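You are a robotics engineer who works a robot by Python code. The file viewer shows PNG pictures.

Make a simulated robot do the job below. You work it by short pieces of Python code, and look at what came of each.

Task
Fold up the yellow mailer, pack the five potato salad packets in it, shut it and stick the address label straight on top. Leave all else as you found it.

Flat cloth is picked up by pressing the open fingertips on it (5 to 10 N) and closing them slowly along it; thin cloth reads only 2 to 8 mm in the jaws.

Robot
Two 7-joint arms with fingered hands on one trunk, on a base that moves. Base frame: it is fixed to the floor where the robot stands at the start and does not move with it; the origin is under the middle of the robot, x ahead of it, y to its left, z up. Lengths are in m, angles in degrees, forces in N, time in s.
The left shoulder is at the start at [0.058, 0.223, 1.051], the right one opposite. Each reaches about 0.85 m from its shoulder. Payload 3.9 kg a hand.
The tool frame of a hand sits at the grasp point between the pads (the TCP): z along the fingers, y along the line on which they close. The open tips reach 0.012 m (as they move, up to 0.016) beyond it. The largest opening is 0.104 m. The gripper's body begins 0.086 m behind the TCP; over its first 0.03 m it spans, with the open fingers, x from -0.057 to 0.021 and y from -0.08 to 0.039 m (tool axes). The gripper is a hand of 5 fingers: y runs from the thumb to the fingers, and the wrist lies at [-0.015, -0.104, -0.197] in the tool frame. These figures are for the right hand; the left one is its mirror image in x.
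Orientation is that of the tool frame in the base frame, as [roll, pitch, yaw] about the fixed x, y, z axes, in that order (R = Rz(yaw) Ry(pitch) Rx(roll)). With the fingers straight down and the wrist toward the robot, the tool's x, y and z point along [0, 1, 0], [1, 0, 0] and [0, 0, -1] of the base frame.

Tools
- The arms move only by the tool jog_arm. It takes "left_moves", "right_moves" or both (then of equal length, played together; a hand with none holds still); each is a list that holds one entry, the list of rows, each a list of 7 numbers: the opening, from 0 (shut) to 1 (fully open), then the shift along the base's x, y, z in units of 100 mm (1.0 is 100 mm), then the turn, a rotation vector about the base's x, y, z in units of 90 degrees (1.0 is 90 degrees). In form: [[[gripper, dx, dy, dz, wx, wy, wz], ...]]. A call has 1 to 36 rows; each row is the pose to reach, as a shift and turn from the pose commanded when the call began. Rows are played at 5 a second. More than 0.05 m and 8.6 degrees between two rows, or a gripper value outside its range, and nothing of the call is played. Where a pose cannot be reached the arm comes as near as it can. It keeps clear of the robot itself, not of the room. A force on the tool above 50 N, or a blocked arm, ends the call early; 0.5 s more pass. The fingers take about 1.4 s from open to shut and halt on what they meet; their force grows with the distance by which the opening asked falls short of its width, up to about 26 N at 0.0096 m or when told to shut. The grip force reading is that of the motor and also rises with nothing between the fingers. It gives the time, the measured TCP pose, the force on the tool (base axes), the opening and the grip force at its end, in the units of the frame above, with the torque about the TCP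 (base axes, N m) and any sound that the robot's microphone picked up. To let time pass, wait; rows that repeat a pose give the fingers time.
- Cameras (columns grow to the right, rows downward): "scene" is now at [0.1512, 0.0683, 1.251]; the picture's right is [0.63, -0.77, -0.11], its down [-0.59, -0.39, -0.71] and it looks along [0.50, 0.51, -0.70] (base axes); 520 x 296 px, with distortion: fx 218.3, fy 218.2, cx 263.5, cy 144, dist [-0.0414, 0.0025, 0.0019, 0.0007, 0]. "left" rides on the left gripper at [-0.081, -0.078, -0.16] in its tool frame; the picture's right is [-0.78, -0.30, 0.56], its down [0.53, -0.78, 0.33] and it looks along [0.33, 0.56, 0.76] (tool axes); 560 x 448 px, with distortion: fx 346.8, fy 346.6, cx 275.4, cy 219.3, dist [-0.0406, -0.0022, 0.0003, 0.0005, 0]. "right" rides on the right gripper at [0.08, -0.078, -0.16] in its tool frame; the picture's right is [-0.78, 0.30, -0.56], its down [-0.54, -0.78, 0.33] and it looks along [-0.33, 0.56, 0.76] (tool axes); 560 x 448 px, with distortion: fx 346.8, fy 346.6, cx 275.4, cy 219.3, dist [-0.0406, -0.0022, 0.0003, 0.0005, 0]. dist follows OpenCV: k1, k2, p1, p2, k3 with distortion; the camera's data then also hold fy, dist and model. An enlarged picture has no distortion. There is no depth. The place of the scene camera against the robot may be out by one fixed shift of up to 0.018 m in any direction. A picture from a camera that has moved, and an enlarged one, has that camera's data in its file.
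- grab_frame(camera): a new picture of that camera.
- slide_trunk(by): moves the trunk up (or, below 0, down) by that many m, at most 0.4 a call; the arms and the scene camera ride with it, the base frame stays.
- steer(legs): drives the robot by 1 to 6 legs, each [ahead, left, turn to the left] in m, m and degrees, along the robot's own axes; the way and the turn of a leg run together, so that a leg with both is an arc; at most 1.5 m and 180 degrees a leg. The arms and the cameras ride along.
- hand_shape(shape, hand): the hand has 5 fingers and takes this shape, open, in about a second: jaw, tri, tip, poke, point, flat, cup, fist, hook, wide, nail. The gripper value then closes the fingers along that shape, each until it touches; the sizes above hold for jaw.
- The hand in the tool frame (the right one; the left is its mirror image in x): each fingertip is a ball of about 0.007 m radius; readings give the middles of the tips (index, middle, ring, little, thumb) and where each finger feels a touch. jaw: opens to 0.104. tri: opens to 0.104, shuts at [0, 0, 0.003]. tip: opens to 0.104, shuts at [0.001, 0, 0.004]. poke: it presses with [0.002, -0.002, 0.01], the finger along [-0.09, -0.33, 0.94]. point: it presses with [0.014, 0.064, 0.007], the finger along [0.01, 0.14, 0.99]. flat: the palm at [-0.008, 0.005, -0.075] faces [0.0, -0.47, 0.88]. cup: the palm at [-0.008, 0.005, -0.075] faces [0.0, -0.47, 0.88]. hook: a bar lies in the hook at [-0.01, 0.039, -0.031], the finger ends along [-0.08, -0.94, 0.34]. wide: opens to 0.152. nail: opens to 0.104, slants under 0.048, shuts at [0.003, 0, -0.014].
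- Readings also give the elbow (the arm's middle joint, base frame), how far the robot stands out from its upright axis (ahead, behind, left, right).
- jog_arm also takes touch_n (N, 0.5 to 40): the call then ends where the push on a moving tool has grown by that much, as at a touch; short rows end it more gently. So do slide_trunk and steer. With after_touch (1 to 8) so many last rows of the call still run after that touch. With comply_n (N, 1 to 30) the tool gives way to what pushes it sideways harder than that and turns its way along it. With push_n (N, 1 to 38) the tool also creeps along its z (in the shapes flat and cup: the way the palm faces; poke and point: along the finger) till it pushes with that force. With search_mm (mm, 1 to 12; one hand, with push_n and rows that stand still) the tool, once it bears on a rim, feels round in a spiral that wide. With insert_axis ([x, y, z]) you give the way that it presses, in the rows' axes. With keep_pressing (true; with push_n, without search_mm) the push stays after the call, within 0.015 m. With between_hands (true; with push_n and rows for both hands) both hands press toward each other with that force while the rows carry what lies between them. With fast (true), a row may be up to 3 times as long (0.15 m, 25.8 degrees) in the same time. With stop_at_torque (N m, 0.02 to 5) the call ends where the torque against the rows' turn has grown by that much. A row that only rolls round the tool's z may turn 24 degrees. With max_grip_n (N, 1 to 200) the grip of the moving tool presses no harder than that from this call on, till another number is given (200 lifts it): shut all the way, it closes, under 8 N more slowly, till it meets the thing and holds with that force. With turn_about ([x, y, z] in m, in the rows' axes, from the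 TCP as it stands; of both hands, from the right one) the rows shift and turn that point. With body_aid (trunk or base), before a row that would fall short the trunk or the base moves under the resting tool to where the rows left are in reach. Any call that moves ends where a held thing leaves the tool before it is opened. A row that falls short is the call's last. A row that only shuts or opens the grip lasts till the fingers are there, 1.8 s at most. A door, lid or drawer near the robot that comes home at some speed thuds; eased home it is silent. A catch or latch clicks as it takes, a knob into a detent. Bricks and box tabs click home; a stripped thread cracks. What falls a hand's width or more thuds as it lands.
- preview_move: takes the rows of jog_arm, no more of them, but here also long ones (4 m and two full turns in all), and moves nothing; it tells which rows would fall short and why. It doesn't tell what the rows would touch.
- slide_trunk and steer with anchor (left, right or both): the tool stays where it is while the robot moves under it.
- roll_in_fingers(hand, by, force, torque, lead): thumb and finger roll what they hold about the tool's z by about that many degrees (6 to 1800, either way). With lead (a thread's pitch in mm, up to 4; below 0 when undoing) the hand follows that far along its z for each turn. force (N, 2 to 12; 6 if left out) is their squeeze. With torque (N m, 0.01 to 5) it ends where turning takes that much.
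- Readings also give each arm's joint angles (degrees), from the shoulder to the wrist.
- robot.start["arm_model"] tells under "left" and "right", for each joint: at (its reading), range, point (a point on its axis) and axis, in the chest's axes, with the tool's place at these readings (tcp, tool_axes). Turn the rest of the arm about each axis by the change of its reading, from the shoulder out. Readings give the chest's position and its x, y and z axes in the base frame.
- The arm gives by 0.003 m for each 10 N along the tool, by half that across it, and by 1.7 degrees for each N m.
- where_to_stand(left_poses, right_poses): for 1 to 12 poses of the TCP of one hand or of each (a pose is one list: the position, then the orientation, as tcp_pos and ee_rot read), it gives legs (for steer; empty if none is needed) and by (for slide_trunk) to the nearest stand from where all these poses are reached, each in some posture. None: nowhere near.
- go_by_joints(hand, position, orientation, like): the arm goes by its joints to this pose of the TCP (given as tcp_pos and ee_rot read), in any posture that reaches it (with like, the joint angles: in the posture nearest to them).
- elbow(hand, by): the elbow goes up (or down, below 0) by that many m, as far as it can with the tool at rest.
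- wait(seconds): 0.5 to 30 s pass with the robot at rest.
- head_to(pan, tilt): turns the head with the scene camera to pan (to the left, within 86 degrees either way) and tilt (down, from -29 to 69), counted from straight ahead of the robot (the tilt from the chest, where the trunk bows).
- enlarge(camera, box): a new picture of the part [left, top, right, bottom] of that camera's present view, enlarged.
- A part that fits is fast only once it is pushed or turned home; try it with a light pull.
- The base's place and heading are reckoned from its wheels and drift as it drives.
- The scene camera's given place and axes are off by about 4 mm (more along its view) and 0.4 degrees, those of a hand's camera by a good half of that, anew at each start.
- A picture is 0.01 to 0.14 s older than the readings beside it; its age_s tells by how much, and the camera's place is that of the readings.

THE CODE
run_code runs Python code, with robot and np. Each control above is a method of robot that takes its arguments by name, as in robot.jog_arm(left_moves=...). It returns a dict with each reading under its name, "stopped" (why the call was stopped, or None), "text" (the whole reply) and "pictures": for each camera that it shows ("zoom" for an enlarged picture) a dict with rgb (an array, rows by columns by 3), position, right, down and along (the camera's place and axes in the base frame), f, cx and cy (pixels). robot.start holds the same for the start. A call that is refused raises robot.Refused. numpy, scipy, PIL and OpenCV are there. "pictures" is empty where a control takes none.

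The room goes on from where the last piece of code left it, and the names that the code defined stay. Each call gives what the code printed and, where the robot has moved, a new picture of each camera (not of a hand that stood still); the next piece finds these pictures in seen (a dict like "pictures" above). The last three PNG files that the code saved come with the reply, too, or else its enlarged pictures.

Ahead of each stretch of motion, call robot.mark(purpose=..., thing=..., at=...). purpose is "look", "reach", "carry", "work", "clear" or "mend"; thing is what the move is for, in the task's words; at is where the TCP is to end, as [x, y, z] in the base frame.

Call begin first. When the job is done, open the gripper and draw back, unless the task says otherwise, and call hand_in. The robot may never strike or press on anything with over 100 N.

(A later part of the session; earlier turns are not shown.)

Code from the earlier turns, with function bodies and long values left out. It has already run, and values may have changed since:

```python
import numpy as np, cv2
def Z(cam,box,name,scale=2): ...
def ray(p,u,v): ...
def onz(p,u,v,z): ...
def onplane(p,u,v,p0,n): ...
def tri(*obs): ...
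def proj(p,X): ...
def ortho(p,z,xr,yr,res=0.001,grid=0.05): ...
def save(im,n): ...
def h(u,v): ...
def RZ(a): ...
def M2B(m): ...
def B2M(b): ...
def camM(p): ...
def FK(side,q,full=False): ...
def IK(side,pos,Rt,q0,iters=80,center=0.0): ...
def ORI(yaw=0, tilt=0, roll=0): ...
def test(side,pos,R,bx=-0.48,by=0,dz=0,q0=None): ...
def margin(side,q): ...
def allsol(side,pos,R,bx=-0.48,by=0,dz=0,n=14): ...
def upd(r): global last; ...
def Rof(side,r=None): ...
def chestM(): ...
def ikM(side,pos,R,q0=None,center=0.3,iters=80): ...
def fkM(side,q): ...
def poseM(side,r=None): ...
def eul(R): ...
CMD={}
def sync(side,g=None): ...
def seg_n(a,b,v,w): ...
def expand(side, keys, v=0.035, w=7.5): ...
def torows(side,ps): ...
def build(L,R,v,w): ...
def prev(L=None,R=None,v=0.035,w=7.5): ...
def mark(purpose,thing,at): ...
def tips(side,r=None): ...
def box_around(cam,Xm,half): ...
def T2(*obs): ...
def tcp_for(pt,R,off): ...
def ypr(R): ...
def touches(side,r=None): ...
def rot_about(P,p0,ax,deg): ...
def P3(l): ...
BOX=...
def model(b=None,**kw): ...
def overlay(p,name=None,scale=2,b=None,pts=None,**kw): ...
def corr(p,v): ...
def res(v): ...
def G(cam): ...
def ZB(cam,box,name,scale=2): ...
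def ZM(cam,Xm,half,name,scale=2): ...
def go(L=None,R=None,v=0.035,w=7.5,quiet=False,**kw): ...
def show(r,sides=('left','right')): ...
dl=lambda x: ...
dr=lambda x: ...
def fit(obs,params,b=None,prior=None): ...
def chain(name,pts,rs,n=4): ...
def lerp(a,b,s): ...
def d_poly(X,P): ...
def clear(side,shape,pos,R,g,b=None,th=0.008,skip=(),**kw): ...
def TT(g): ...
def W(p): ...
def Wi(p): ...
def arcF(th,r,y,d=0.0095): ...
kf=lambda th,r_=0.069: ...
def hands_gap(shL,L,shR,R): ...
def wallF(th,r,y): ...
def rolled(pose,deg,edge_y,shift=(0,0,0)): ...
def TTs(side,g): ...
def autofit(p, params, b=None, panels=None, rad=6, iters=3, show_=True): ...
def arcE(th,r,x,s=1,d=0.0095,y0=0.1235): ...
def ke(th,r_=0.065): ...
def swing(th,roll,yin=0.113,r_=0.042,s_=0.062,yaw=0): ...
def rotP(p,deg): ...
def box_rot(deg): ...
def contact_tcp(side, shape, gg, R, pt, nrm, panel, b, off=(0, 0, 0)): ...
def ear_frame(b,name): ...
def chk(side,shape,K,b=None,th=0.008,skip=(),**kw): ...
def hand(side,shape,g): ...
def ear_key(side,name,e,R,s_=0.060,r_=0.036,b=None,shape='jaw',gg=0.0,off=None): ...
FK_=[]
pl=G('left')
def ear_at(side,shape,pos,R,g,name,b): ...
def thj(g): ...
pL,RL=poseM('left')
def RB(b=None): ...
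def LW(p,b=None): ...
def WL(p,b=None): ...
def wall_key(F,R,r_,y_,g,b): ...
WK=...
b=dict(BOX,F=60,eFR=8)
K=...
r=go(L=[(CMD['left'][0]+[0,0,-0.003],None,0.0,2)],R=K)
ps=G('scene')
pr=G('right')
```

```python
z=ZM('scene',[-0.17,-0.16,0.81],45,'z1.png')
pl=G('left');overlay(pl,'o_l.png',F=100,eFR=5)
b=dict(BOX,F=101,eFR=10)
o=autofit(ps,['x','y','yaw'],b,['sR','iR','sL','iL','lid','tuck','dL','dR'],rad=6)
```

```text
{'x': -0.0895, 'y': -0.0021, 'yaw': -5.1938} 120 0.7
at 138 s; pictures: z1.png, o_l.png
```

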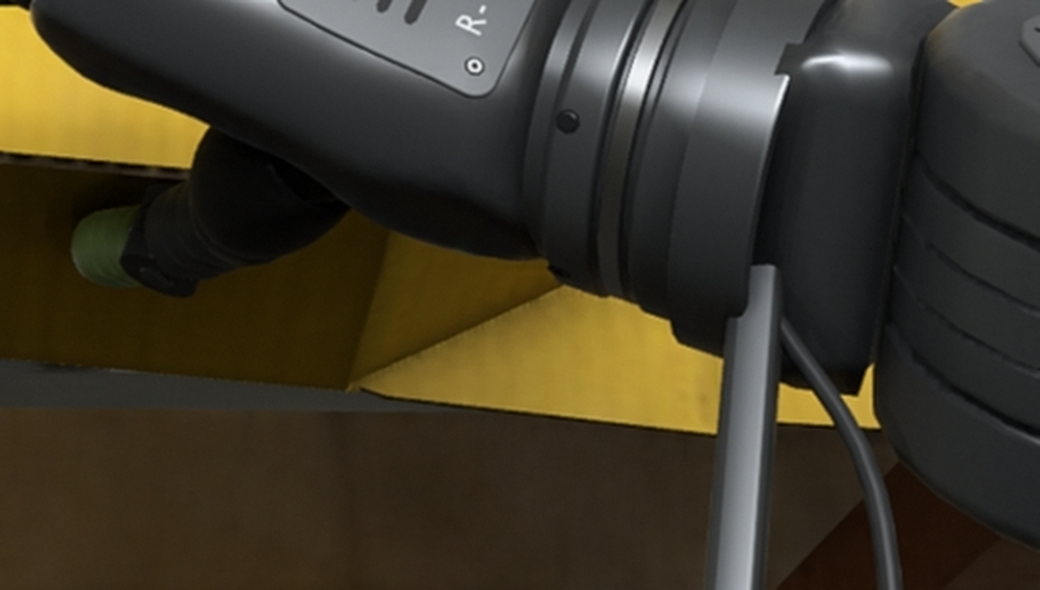

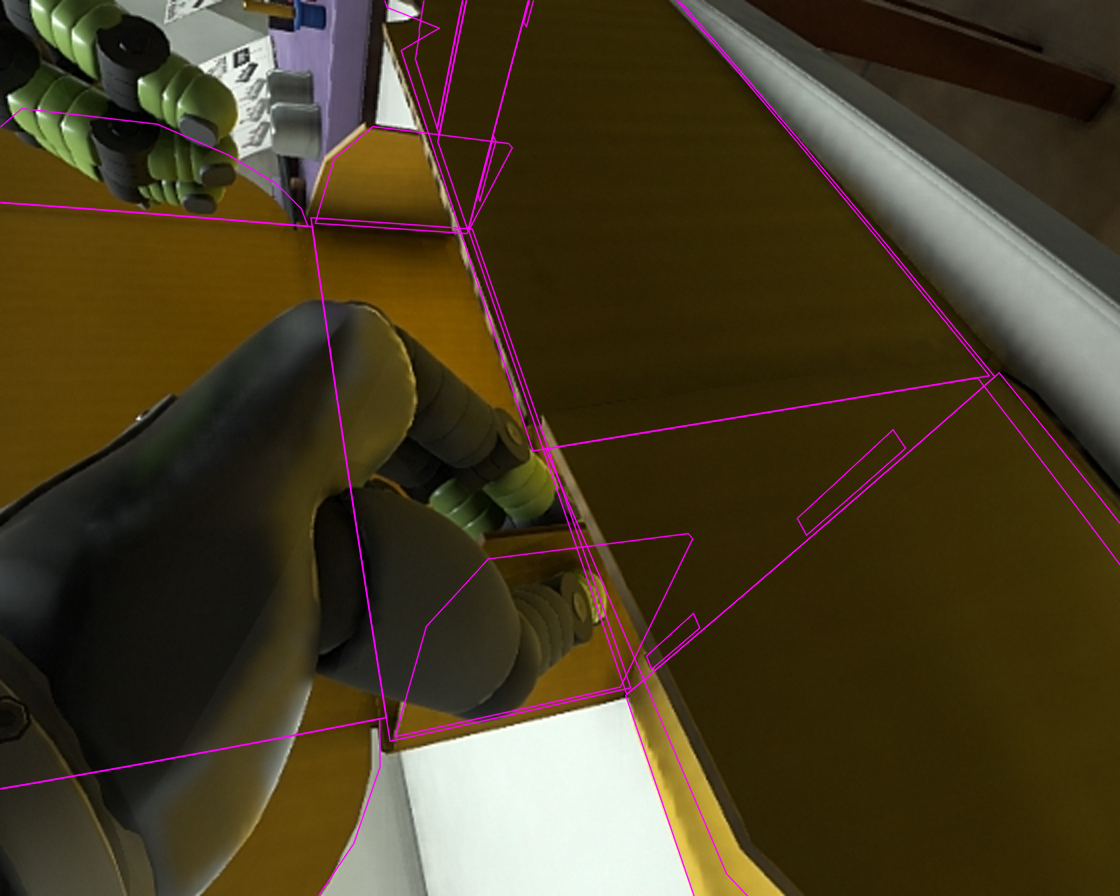

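```python
BOX.update(x=-0.0895,y=-0.0021,yaw=-5.2,F=75,eFR=33)
k0,who,b=ear_key('right','eFR',26,ORI(42,30),s_=0.058,r_=0.052,b=BOX,gg=0.85,off=thj(0.85))
print(k0[0],who)
K=[(np.array([-0.166,-0.036,0.879]),ORI(57,34),0.8,1),(np.array([-0.184,-0.055,0.876]),ORI(53,33),0.8,1),(np.array([-0.188,-0.095,0.871]),ORI(48,32),0.82,1),(np.array([-0.180,-0.125,0.868]),ORI(44,31),0.85,1),k0]
for k in K: print(k[0].round(4),clear('right','jaw',k[0],k[1],k[2],th=0.012))
r=prev(R=K)
```

```text
[-0.15257428 -0.14486605  0.86663819] thtip
[-0.166 -0.036  0.879] {'front': ('th0', -2)}
[-0.184 -0.055  0.876] {'front': ('th0', 3)}
[-0.188 -0.095  0.871] {'front': ('thtip', 12), 'eFR': ('thtip', 12)}
[-0.18  -0.125  0.868] {}
[-0.1526 -0.1449  0.8666] {'eFR': ('thtip', 9)}
5 rows: every row is in reach
right fingertips at the last pose, as now bent (base frame): [[0.565, 0.07, 0.889], [0.581, 0.064, 0.889], [0.596, 0.055, 0.892], [0.607, 0.043, 0.906], [0.534, -0.011, 0.839]]
at 138 s; pictures: scene
```

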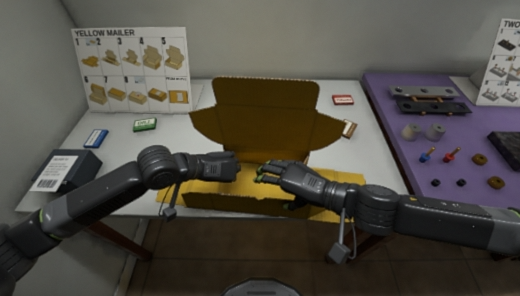

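```python
mark('reach','right front ear of the yellow mailer',k0[0])
r=go(R=K)
ps=G('scene');pr=G('right');pl=G('left')
o=autofit(ps,['x','y','yaw'],dict(BOX),['sR','iR','sL','iL','lid','tuck','dL','dR'],rad=6);BOX.update(o)
overlay(ps,'o_s.png');overlay(pr,'o_r.png');overlay(pl,'o_l.png')
```

```text
off right [ 0.0001 -0.0003  0.0027] 0.5
t 139.0 stopped None
right M [-0.1525 -0.1452  0.8693] [42.2, 30.4, 0.2] F [ 0.4  0.  -0.3] open 0.0877 grip 0.1 q [32, 76, -69, 137, -15, -22, 74]
   index [-0.1226 -0.1101  0.8915] thumb [-0.1836 -0.1738  0.8401]
   touch left [[-0.0609, 0.0925, 0.8128], [-0.0484, 0.096, 0.8223], None, None, [-0.054, 0.0981, 0.8169]]
{'x': -0.0924, 'y': -0.0047, 'yaw': -5.3177} 103 0.98
at 139 s; pictures: scene, right, o_s.png, o_r.png, o_l.png
```

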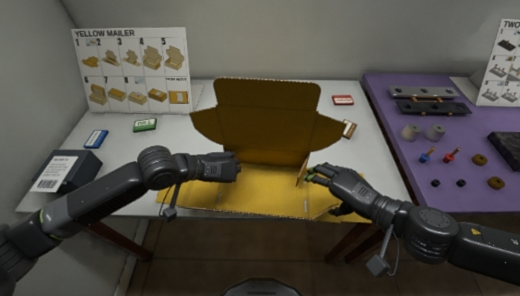

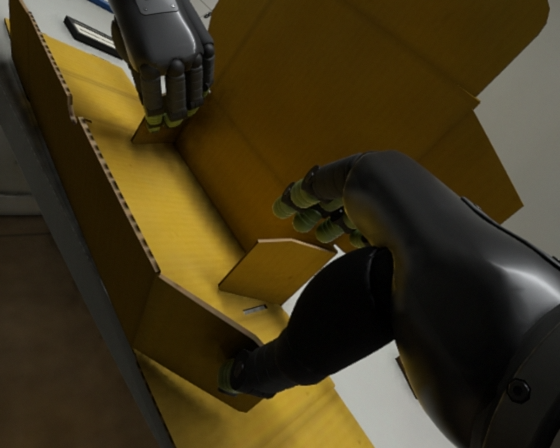

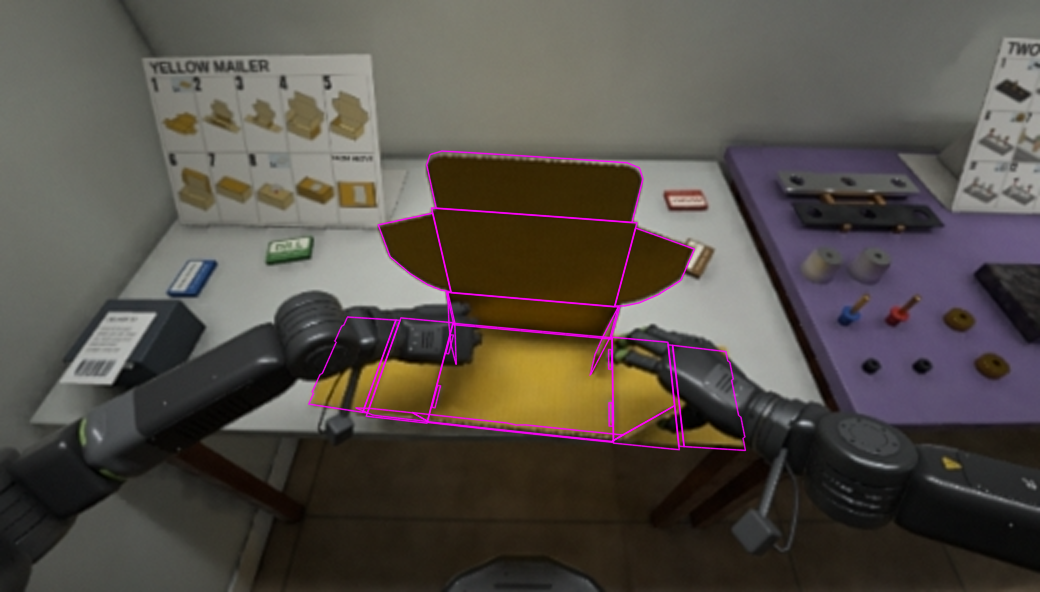

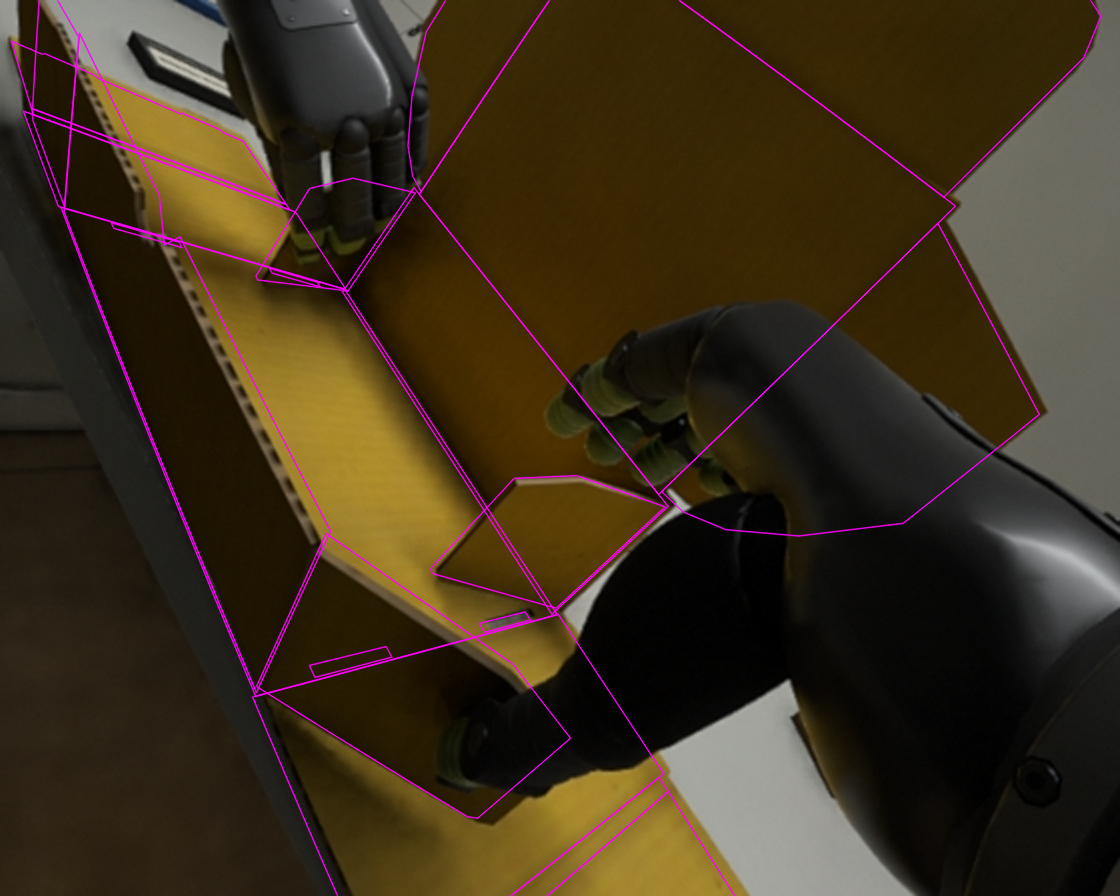

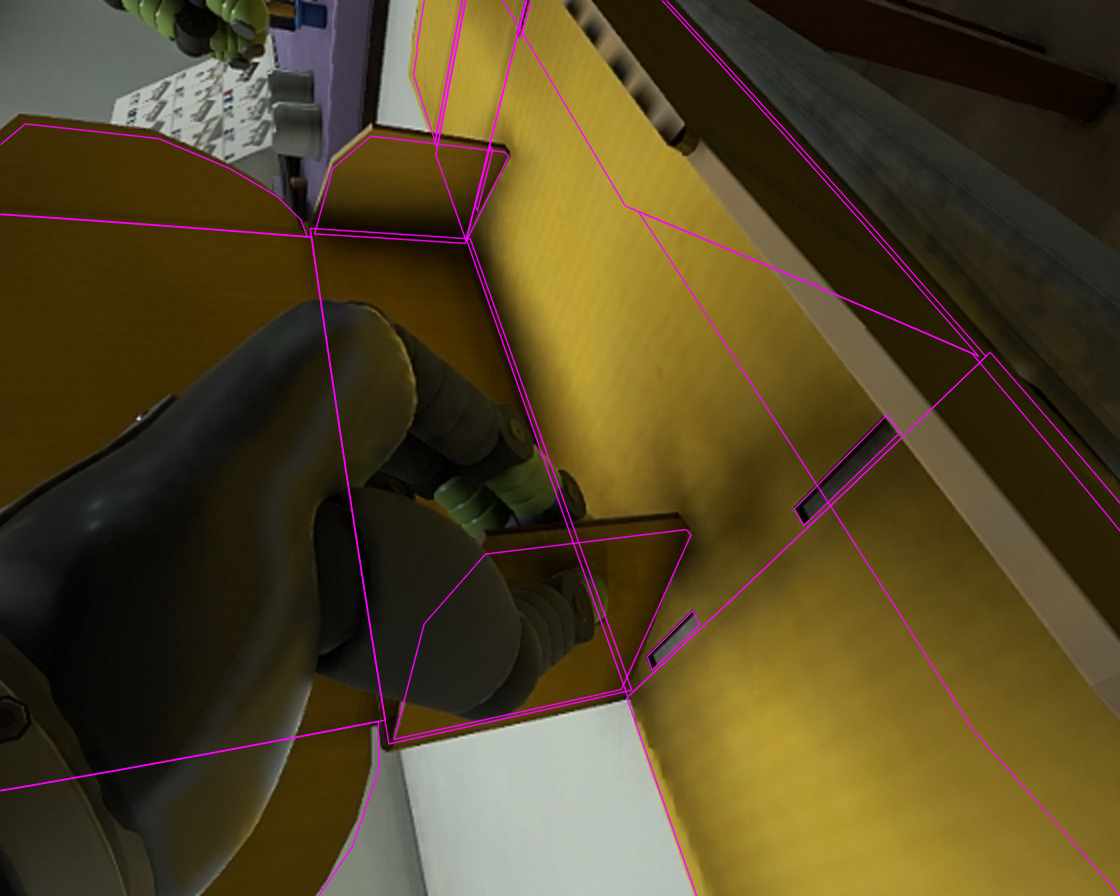

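```python
o=fit([(pr,(322,541),'front',5),(pr,(492,822),'eFR',2),(pr,(150,238),'front',3)],['F','eFR']);BOX.update(o)
def face_tcp(side,shape,gg,R,pt,nrm,panel,b,off,t=0.0):
    N,P,r=hand(side,shape,gg);Q=model(b)[panel]+nrm*t;base=np.array(pt)-R@np.array(off,float)
    for d in np.arange(0.05,-0.03,-0.0005):
        X=P@R.T+base+nrm*d;dd=d_poly(X,Q)-r
        if dd.min()<=0: return base+nrm*d,N[dd.argmin()]
def ixj(side,g): return np.array([0.006 if side=='right' else -0.006,0.052*g+0.0068-0.003*(1-g),0.003])
def ear_in_key(side,name,e,R,s_,r_,b,g):
    b=dict(b);b[name]=e;o_,u,s,n=ear_frame(b,name)
    p,who=face_tcp(side,'jaw',g,R,o_+u*r_+s*s_,-n,name,b,ixj(side,g))
    return (p,R,g,1),who,b
EK=[]
for e,F,yw,tl,g in [(38,70,42,20,0.55),(20,66,40,18,0.5),(0,62,38,17,0.48),(-15,60,37,17,0.48),(-28,58,36,17,0.48)]:
    k,who,b=ear_in_key('right','eFR',e,ORI(yw,tl),0.056,0.05,dict(BOX,F=F),g);EK.append(k)
    print(e,k[0].round(4),who,clear('right','jaw',k[0],k[1],g,b=b,th=0.012))
print(CMD['right'][0])
r=prev(R=[(EK[0][0],EK[0][1],EK[0][2],3)]+EK[1:])
```

```text
{'F': 72.6199, 'eFR': 32.8684} res [-2.8 -3.5 -6.7 -2.6  1.9  2.9]
38 [-0.1888 -0.1873  0.8363] ixtip {'eFR': ('ixtip', -1)}
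20 [-0.2062 -0.1942  0.8339] ixtip {'eFR': ('ixtip', -1)}
0 [-0.2274 -0.1973  0.8261] ixtip {'eFR': ('ixtip', -1)}
-15 [-0.2423 -0.1959  0.818 ] ixtip {'eFR': ('ixtip', -1)}
-28 [-0.2545 -0.1916  0.8103] ixtip {'eFR': ('ixtip', -1)}
[-0.15251669 -0.14521577  0.8693    ]
7 rows: right hand would fall short: row 6, 7 (row 6: joint 4 at its end (1 is at the shoulder); short by 0.008 m and 1.0 degrees; the last pose is in reach with the trunk moved by 0.05 m; with body_aid the robot looks for a place from which the rows are in reach)
right fingertips at the last pose, as now bent (base frame): [[0.5, -0.012, 0.819], [0.515, -0.02, 0.819], [0.529, -0.029, 0.823], [0.54, -0.04, 0.839], [0.458, -0.102, 0.791]]
at 139 s; pictures: scene
```

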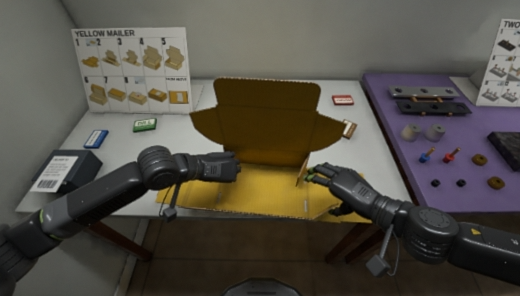

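```python
EK=[]
for e,F,yw,tl,g in [(40,72,46,20,0.55),(20,68,48,19,0.48),(0,64,51,19,0.42),(-15,61,53,19,0.4),(-28,59,55,19,0.4)]:
    k,who,b=ear_in_key('right','eFR',e,ORI(yw,tl),0.057,0.052,dict(BOX,F=F),g);EK.append(k)
    print(e,k[0].round(4),who,clear('right','jaw',k[0],k[1],g,b=b,th=0.012))
K=[(EK[0][0],EK[0][1],EK[0][2],3)]+EK[1:]
for p,R,g in expand('right',K[:1]): print(p.round(3),clear('right','jaw',p,R,g,th=0.012))
r=prev(R=K)
```

```text
40 [-0.1834 -0.1883  0.838 ] ixtip {'eFR': ('ixtip', -1)}
20 [-0.2003 -0.1969  0.8355] ixtip {'eFR': ('ixtip', -1)}
0 [-0.2188 -0.1996  0.8285] ixtip {'eFR': ('ixtip', -1)}
-15 [-0.2332 -0.198   0.8206] ixtip {'eFR': ('ixtip', -1)}
-28 [-0.2445 -0.1943  0.8129] ixtip {'eFR': ('ixtip', -1)}
[-0.163 -0.16   0.859] {}
[-0.173 -0.174  0.848] {}
[-0.183 -0.188  0.838] {'eFR': ('ixtip', 6)}
7 rows: every row is in reach
right fingertips at the last pose, as now bent (base frame): [[0.494, -0.007, 0.824], [0.511, -0.01, 0.824], [0.527, -0.014, 0.828], [0.541, -0.022, 0.843], [0.484, -0.104, 0.791]]
at 139 s; pictures: scene
```

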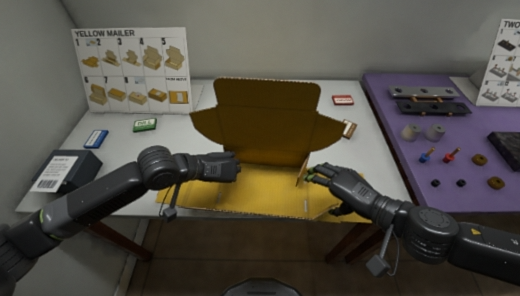

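```python
mark('mend','right front ear of the yellow mailer',EK[-1][0])
r=go(R=K)
ps=G('scene');pr=G('right')
overlay(pr,'o_r.png',F=59,eFR=-28)
r=robot.wait(seconds=1.0);upd(r);print(r['right_contact_force'])
```

```text
off right [ 0.0016 -0.0001 -0.0022] 0.2
t 140.9 stopped None
right M [-0.2428 -0.1944  0.8107] [54.9, 19.0, -0.2] F [ 0.8 -0.6  0.8] open 0.034 grip 0.1 q [32, 88, -80, 136, -13, -6, 63]
   index [-0.2354 -0.1764  0.8151] thumb [-0.2491 -0.1996  0.8105]
   touch left [[-0.062, 0.0926, 0.8126], [-0.0485, 0.0963, 0.8219], None, None, [-0.0548, 0.0975, 0.8169]]
   touch right [[-0.2384, -0.1721, 0.807], None, None, None, None]
[-0.1, 1.0, -0.1]
at 142 s; pictures: scene, right, o_r.png
```

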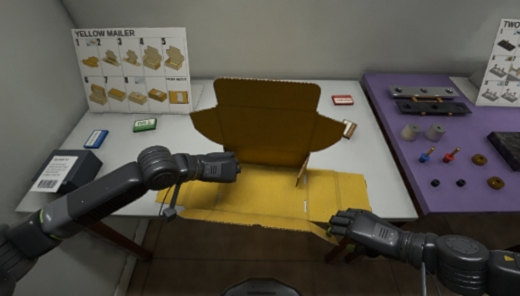

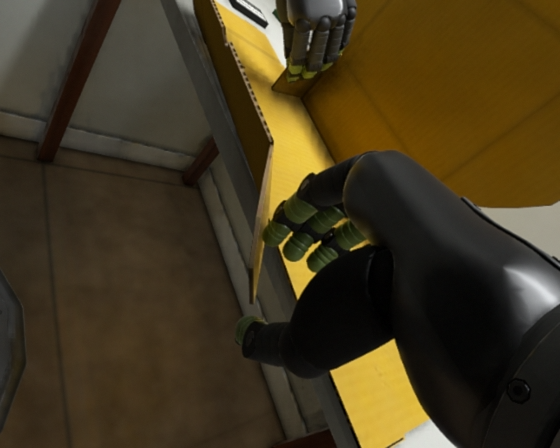

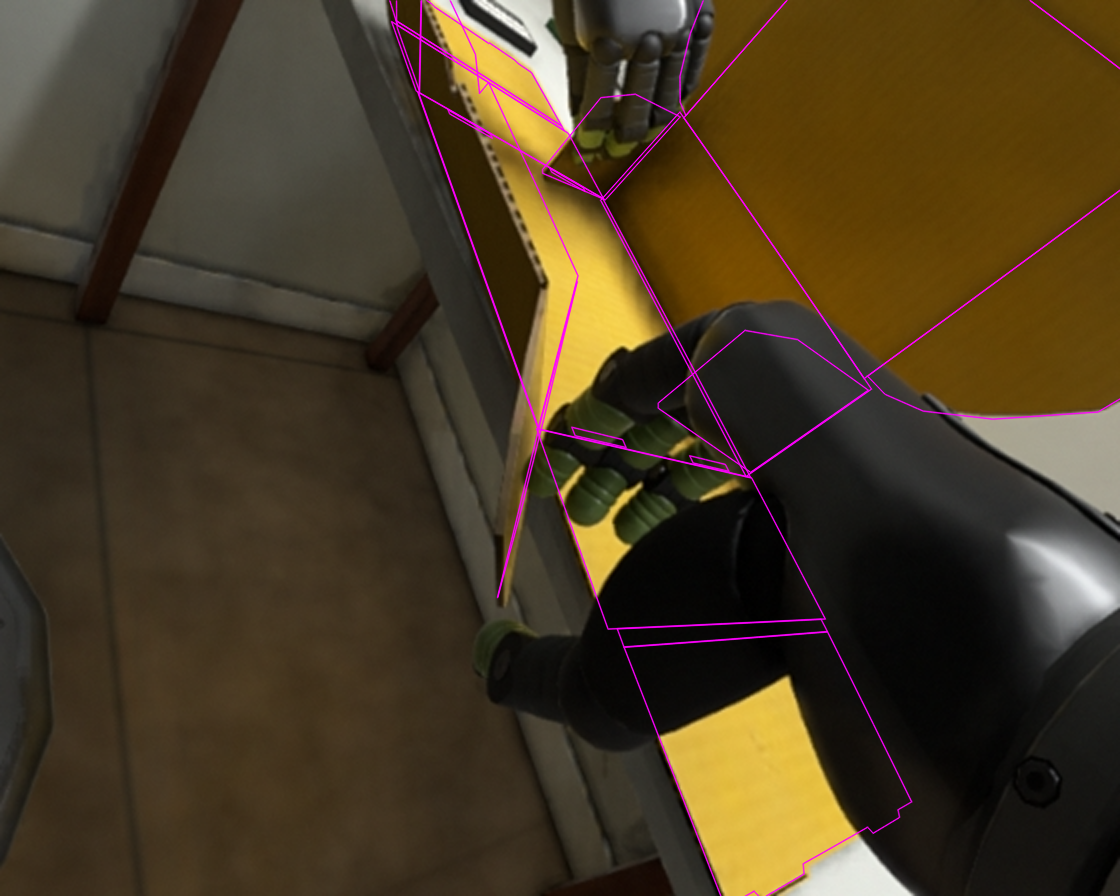

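```python
pr=G('right');ps=G('scene')
o=fit([(pr,(547,284),'front',5),(pr,(503,604),'eFR',3),(pr,(502,536),'eFR',4)],['F','eFR'],b=dict(BOX,F=50,eFR=-20))
z=ZM('scene',[-0.2,-0.15,0.80],45,'z1.png');overlay(z,'z1.png',**o)
```

```text
{'F': 41.6769, 'eFR': -17.787} res [-23.4   3.5  -1.4 -25.7  -3.3 -40.7]
at 142 s; pictures: z1.png
```

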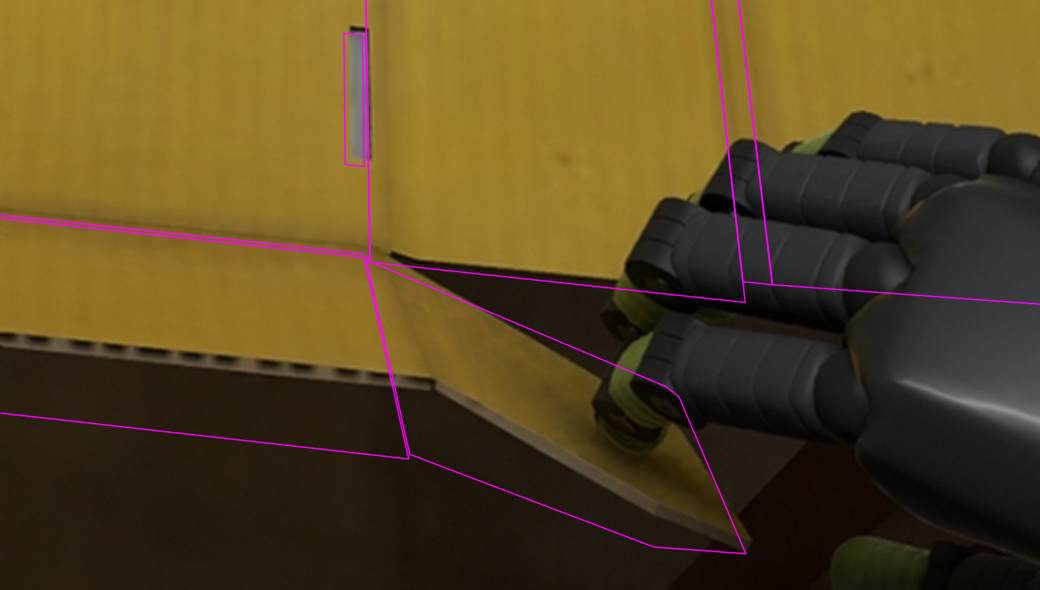

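```python
o=autofit(ps,['x','y','yaw'],dict(BOX,F=55),['sR','iR','sL','iL','lid','tuck','dL','dR'],rad=6)
o=fit([(z,(433,380),'front',5),(z,(660,506),'eFR',4),(z,(750,540),'eFR',3),(pr,(547,284),'front',5),(z,(352,32),'slotFR',0),(z,(369,158),'slotFR',2)],['x','y','F','eFR'],b=dict(BOX,F=55,eFR=-20))
overlay(z,'z1.png',**o);overlay(pr,'o_r.png',**o);overlay(ps,'o_s.png',**o)
```

```text
{'x': -0.0921, 'y': -0.0056, 'yaw': -5.084} 127 0.83
{'x': -0.0912, 'y': -0.007, 'F': 51.9407, 'eFR': -23.8181} res [-3.7  0.6  1.1  0.7 -0.1 -0.1  2.2  1.   0.1 -1.8  1.9  1.8]
at 142 s; pictures: z1.png, o_r.png, o_s.png
```

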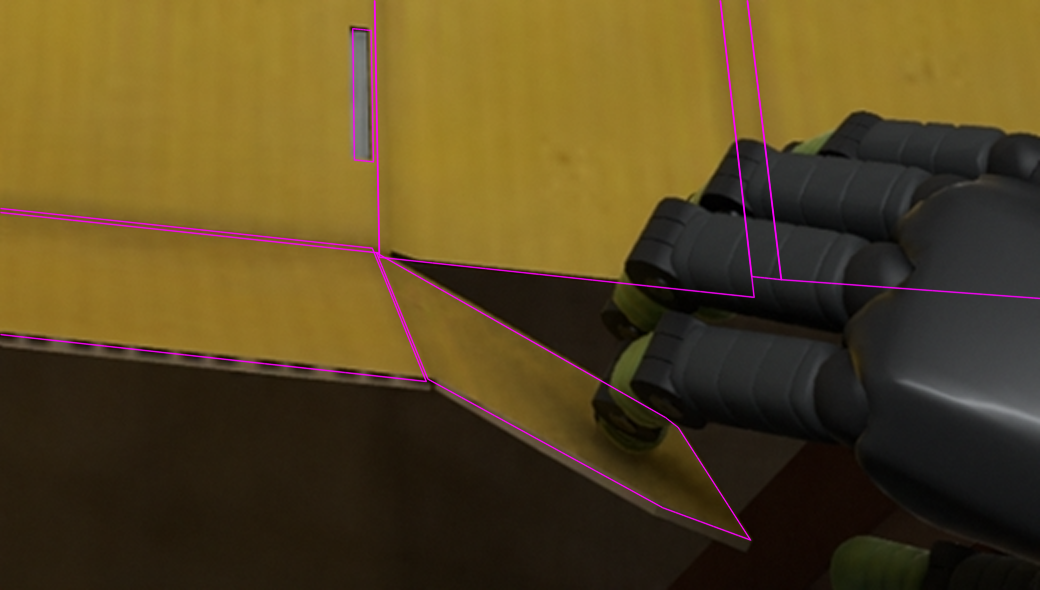

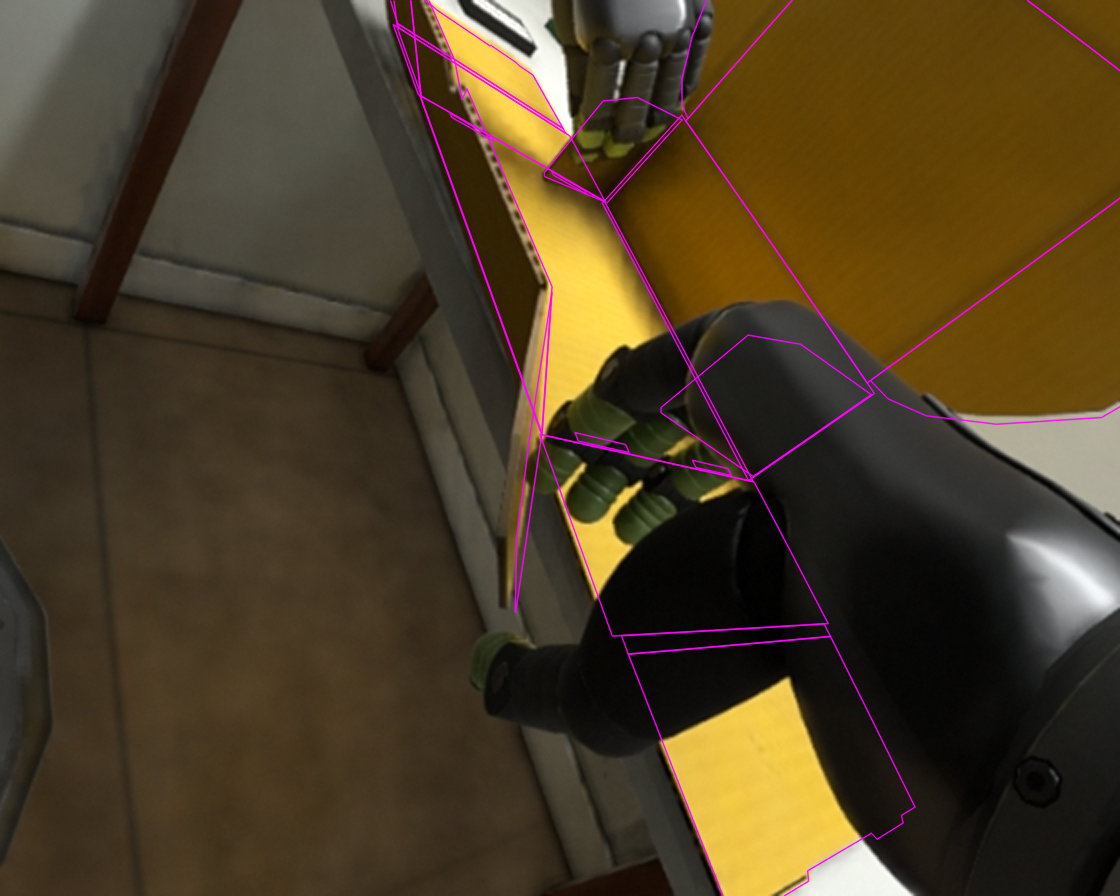

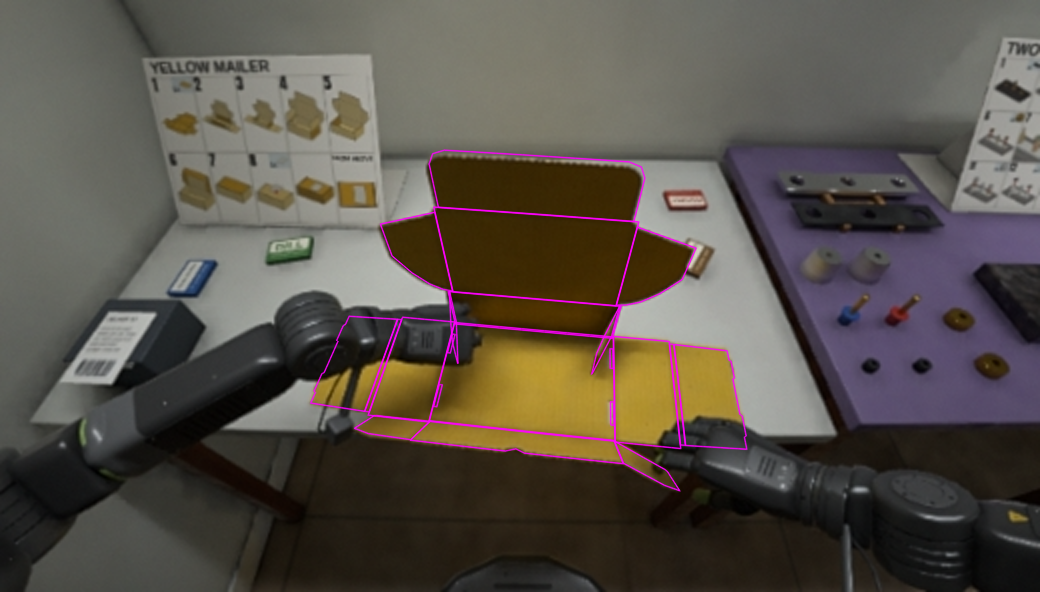

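```python
BOX.update(x=-0.0917,y=-0.006,yaw=-5.1,F=52,eFR=-24)
kA,who,b=ear_in_key('right','eFR',-33,ORI(57,21),0.057,0.054,dict(BOX,F=50),0.42)
gW=0.62
WK=[wall_key(F,ORI(yw,tl),r_,-0.045,gW,BOX)[0] for F,r_,yw,tl in [(46,0.066,50,40),(62,0.069,51,40),(79,0.070,53,39),(95,0.069,56,38),(110,0.067,60,37),(125,0.065,63,35),(138,0.063,66,33),(150,0.062,68,31)]]
K=[kA,(kA[0]+[0.004,0.012,0.028],ORI(55,27),0.55,1),(np.array([-0.235,-0.135,0.862]),ORI(52,34),0.62),(np.array([-0.228,-0.07,0.858]),ORI(50,39),gW),WK[0][:3]]
b=dict(BOX,F=58,eFR=3)
for p,R,g in expand('right',K): print(p.round(3),clear('right','jaw',p,R,g,b=b,th=0.012))
for k,F in zip(WK,(46,62,79,95,110,125,138,150)): print(F,k[0].round(4),clear('right','jaw',k[0],k[1],gW,b=dict(BOX,F=F,eFR=3),th=0.012),hands_gap('jaw',(pL,RL,0),'jaw',k[:3]))
r=prev(R=K+WK[1:])
```

```text
[-0.253 -0.194  0.802] {'eFR': ('r1', -8)}
[-0.249 -0.182  0.83 ] {'eFR': ('mtip', -8)}
[-0.242 -0.159  0.846] {'front': ('ixtip', 7), 'eFR': ('ixtip', 4)}
[-0.235 -0.135  0.862] {}
[-0.231 -0.103  0.86 ] {}
[-0.228 -0.07   0.858] {}
[-0.222 -0.043  0.852] {}
[-0.215 -0.016  0.846] {}
46 [-0.2154 -0.0164  0.8457] {'front': ('th1', 2)} ('palmtip', 'mtip', 83)
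62 [-0.2001 -0.0174  0.8652] {'front': ('th0', 2)} ('palmtip', 'mtip', 72)
79 [-0.1811 -0.0182  0.8756] {'front': ('thtip', 1)} ('palmtip', 'ixtip', 62)
95 [-0.1634 -0.0186  0.8775] {'front': ('thtip', 2)} ('palmtip', 'ixtip', 53)
110 [-0.1476 -0.0186  0.8735] {'front': ('thtip', 2)} ('ixbase', 'ixtip', 47)
125 [-0.1328 -0.0185  0.8645] {'front': ('thtip', 1)} ('ixbase', 'ixtip', 40)
138 [-0.1235 -0.0179  0.8541] {'front': ('thtip', 2)} ('ix2', 'ixtip', 38)
150 [-0.1159 -0.0175  0.8429] {'front': ('thtip', 2)} ('ix2', 'ixtip', 35)
15 rows: every row is in reach
right fingertips at the last pose, as now bent (base frame): [[0.523, 0.184, 0.855], [0.54, 0.184, 0.854], [0.556, 0.183, 0.858], [0.573, 0.179, 0.869], [0.532, 0.134, 0.826]]
at 142 s; pictures: scene
```

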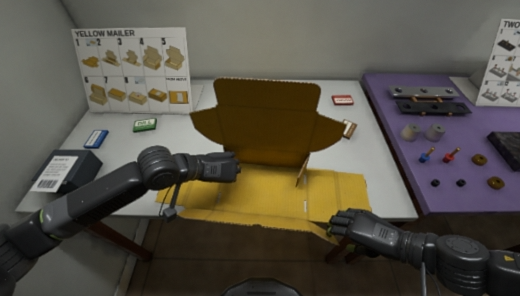

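```python
mark('reach','front wall of the yellow mailer',WK[0][0])
r=go(R=K)
ps=G('scene');pr=G('right')
z=ZM('scene',[-0.19,-0.15,0.80],45,'z1.png');overlay(z,'z1.png',F=58,eFR=3);overlay(pr,'o_r.png',F=58,eFR=3)
```

```text
off right [-0.0007 -0.0005  0.0019] 0.4
t 145.4 stopped None
right M [-0.2161 -0.0168  0.8476] [50.1, 39.6, -0.1] F [-0.5  0.3 -0.4] open 0.0628 grip 0.0 q [20, 54, -74, 137, -36, -30, 70]
   index [-0.1999  0.0126  0.8693] thumb [-0.235  -0.0383  0.8197]
   touch left [[-0.0608, 0.093, 0.8122], [-0.0473, 0.0969, 0.8237], [-0.0377, 0.0991, 0.8355], None, [-0.0554, 0.097, 0.8166]]
at 145 s; pictures: scene, right, z1.png, o_r.png
```

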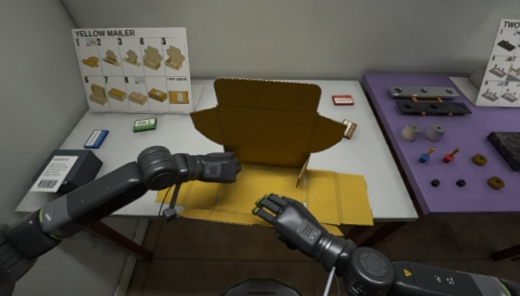

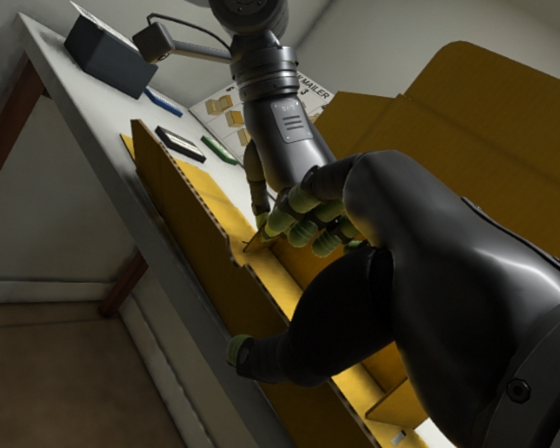

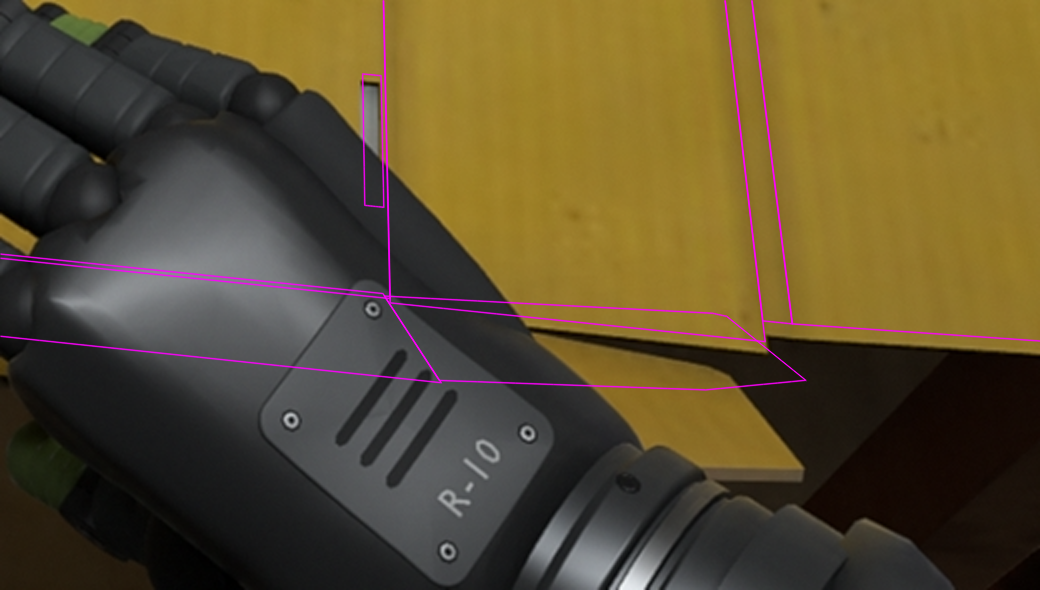

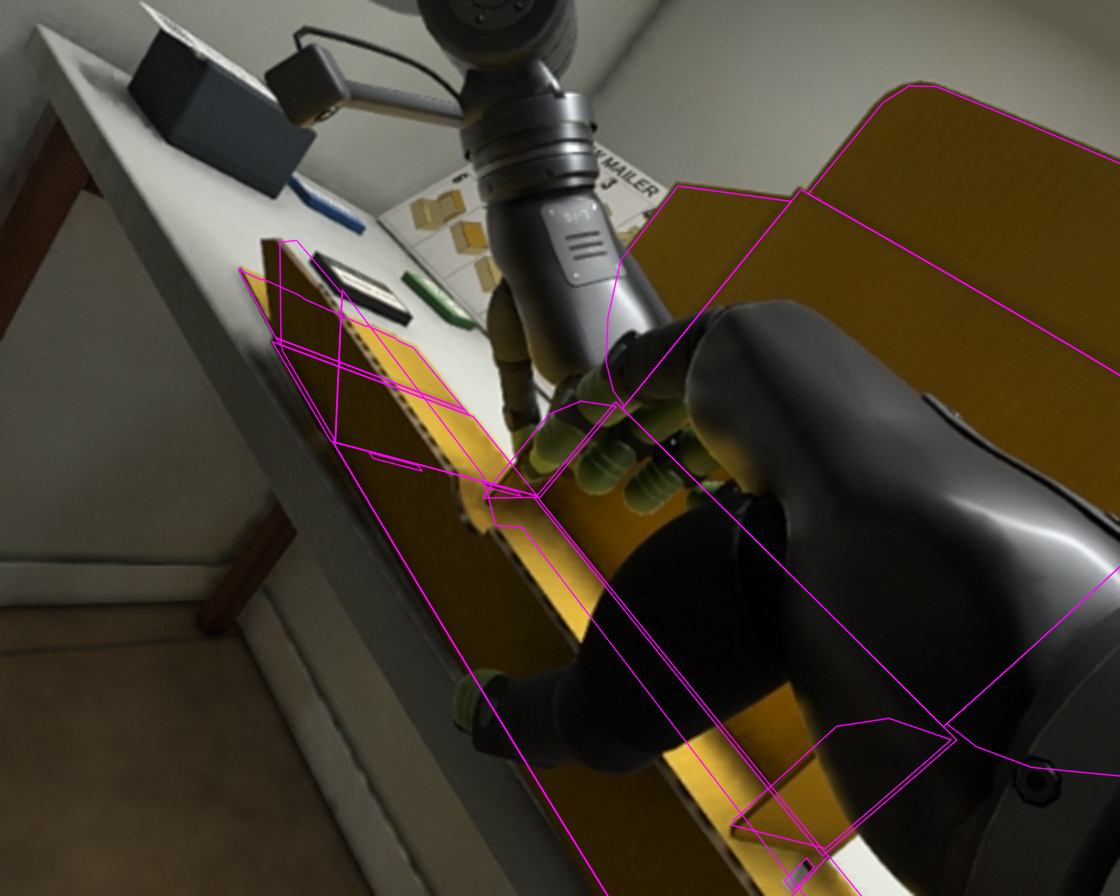

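```python
o=autofit(ps,['x','y','yaw'],dict(BOX,F=50,eFR=-5),['sR','iR','sL','iL','lid','tuck','dL','dR'],rad=6);BOX.update(o);BOX.update(F=50,eFR=-5)
WK=[wall_key(F,ORI(yw,tl),r_,-0.045,gW,BOX)[0] for F,r_,yw,tl in [(62,0.069,51,40),(79,0.070,53,39),(95,0.069,56,38),(110,0.067,60,37),(124,0.065,63,35),(137,0.063,66,33),(148,0.062,68,31),(156,0.061,69,30)]]
print(clear('right','jaw',WK[-1][0],WK[-1][1],gW,b=dict(BOX,F=156),th=0.015))
mark('work','front wall of the yellow mailer',WK[-1][0])
r=go(L=[(CMD['left'][0]+[0,0,-0.002],None,0.0,2)],R=WK)
ps=G('scene');pr=G('right');pl=G('left')
overlay(ps,'o_s.png',F=153,eFR=-5);overlay(pr,'o_r.png',F=153,eFR=-5);overlay(pl,'o_l.png',F=153,eFR=-5)
```

```text
{'x': -0.0935, 'y': -0.0051, 'yaw': -5.5596} 128 0.76
{'front': ('thtip', 2)}
  off left [ 0.0001 -0.0004  0.0078] 0.3
  off right [-0.007  -0.0015  0.0117] 1.4
t 147.5 stopped None
left M [-0.0577  0.0921  0.8175] [-94.7, 0.2, 36.9] F [ 2.1  2.2 14.2] open 0.0 grip 26.5 q [38, 46, -57, 115, 55, -44, -52]
   index [-0.0607  0.0901  0.8125] thumb [-0.0554  0.1025  0.8168]
right M [-0.1223 -0.0175  0.8478] [69.0, 29.0, 1.0] F [-14.2  -6.1  25. ] open 0.0617 grip 0.1 q [75, 50, -108, 117, 9, -5, 59]
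   index [-0.115   0.0187  0.8632] thumb [-0.1424 -0.0422  0.8281]
   touch left [[-0.0608, 0.0922, 0.8112], [-0.0487, 0.0959, 0.822], [-0.0388, 0.099, 0.8342], None, [-0.0543, 0.0971, 0.8176]]
   touch right [None, None, None, None, [-0.1378, -0.0421, 0.8183]]
at 148 s; pictures: scene, right, o_s.png, o_r.png, o_l.png
```

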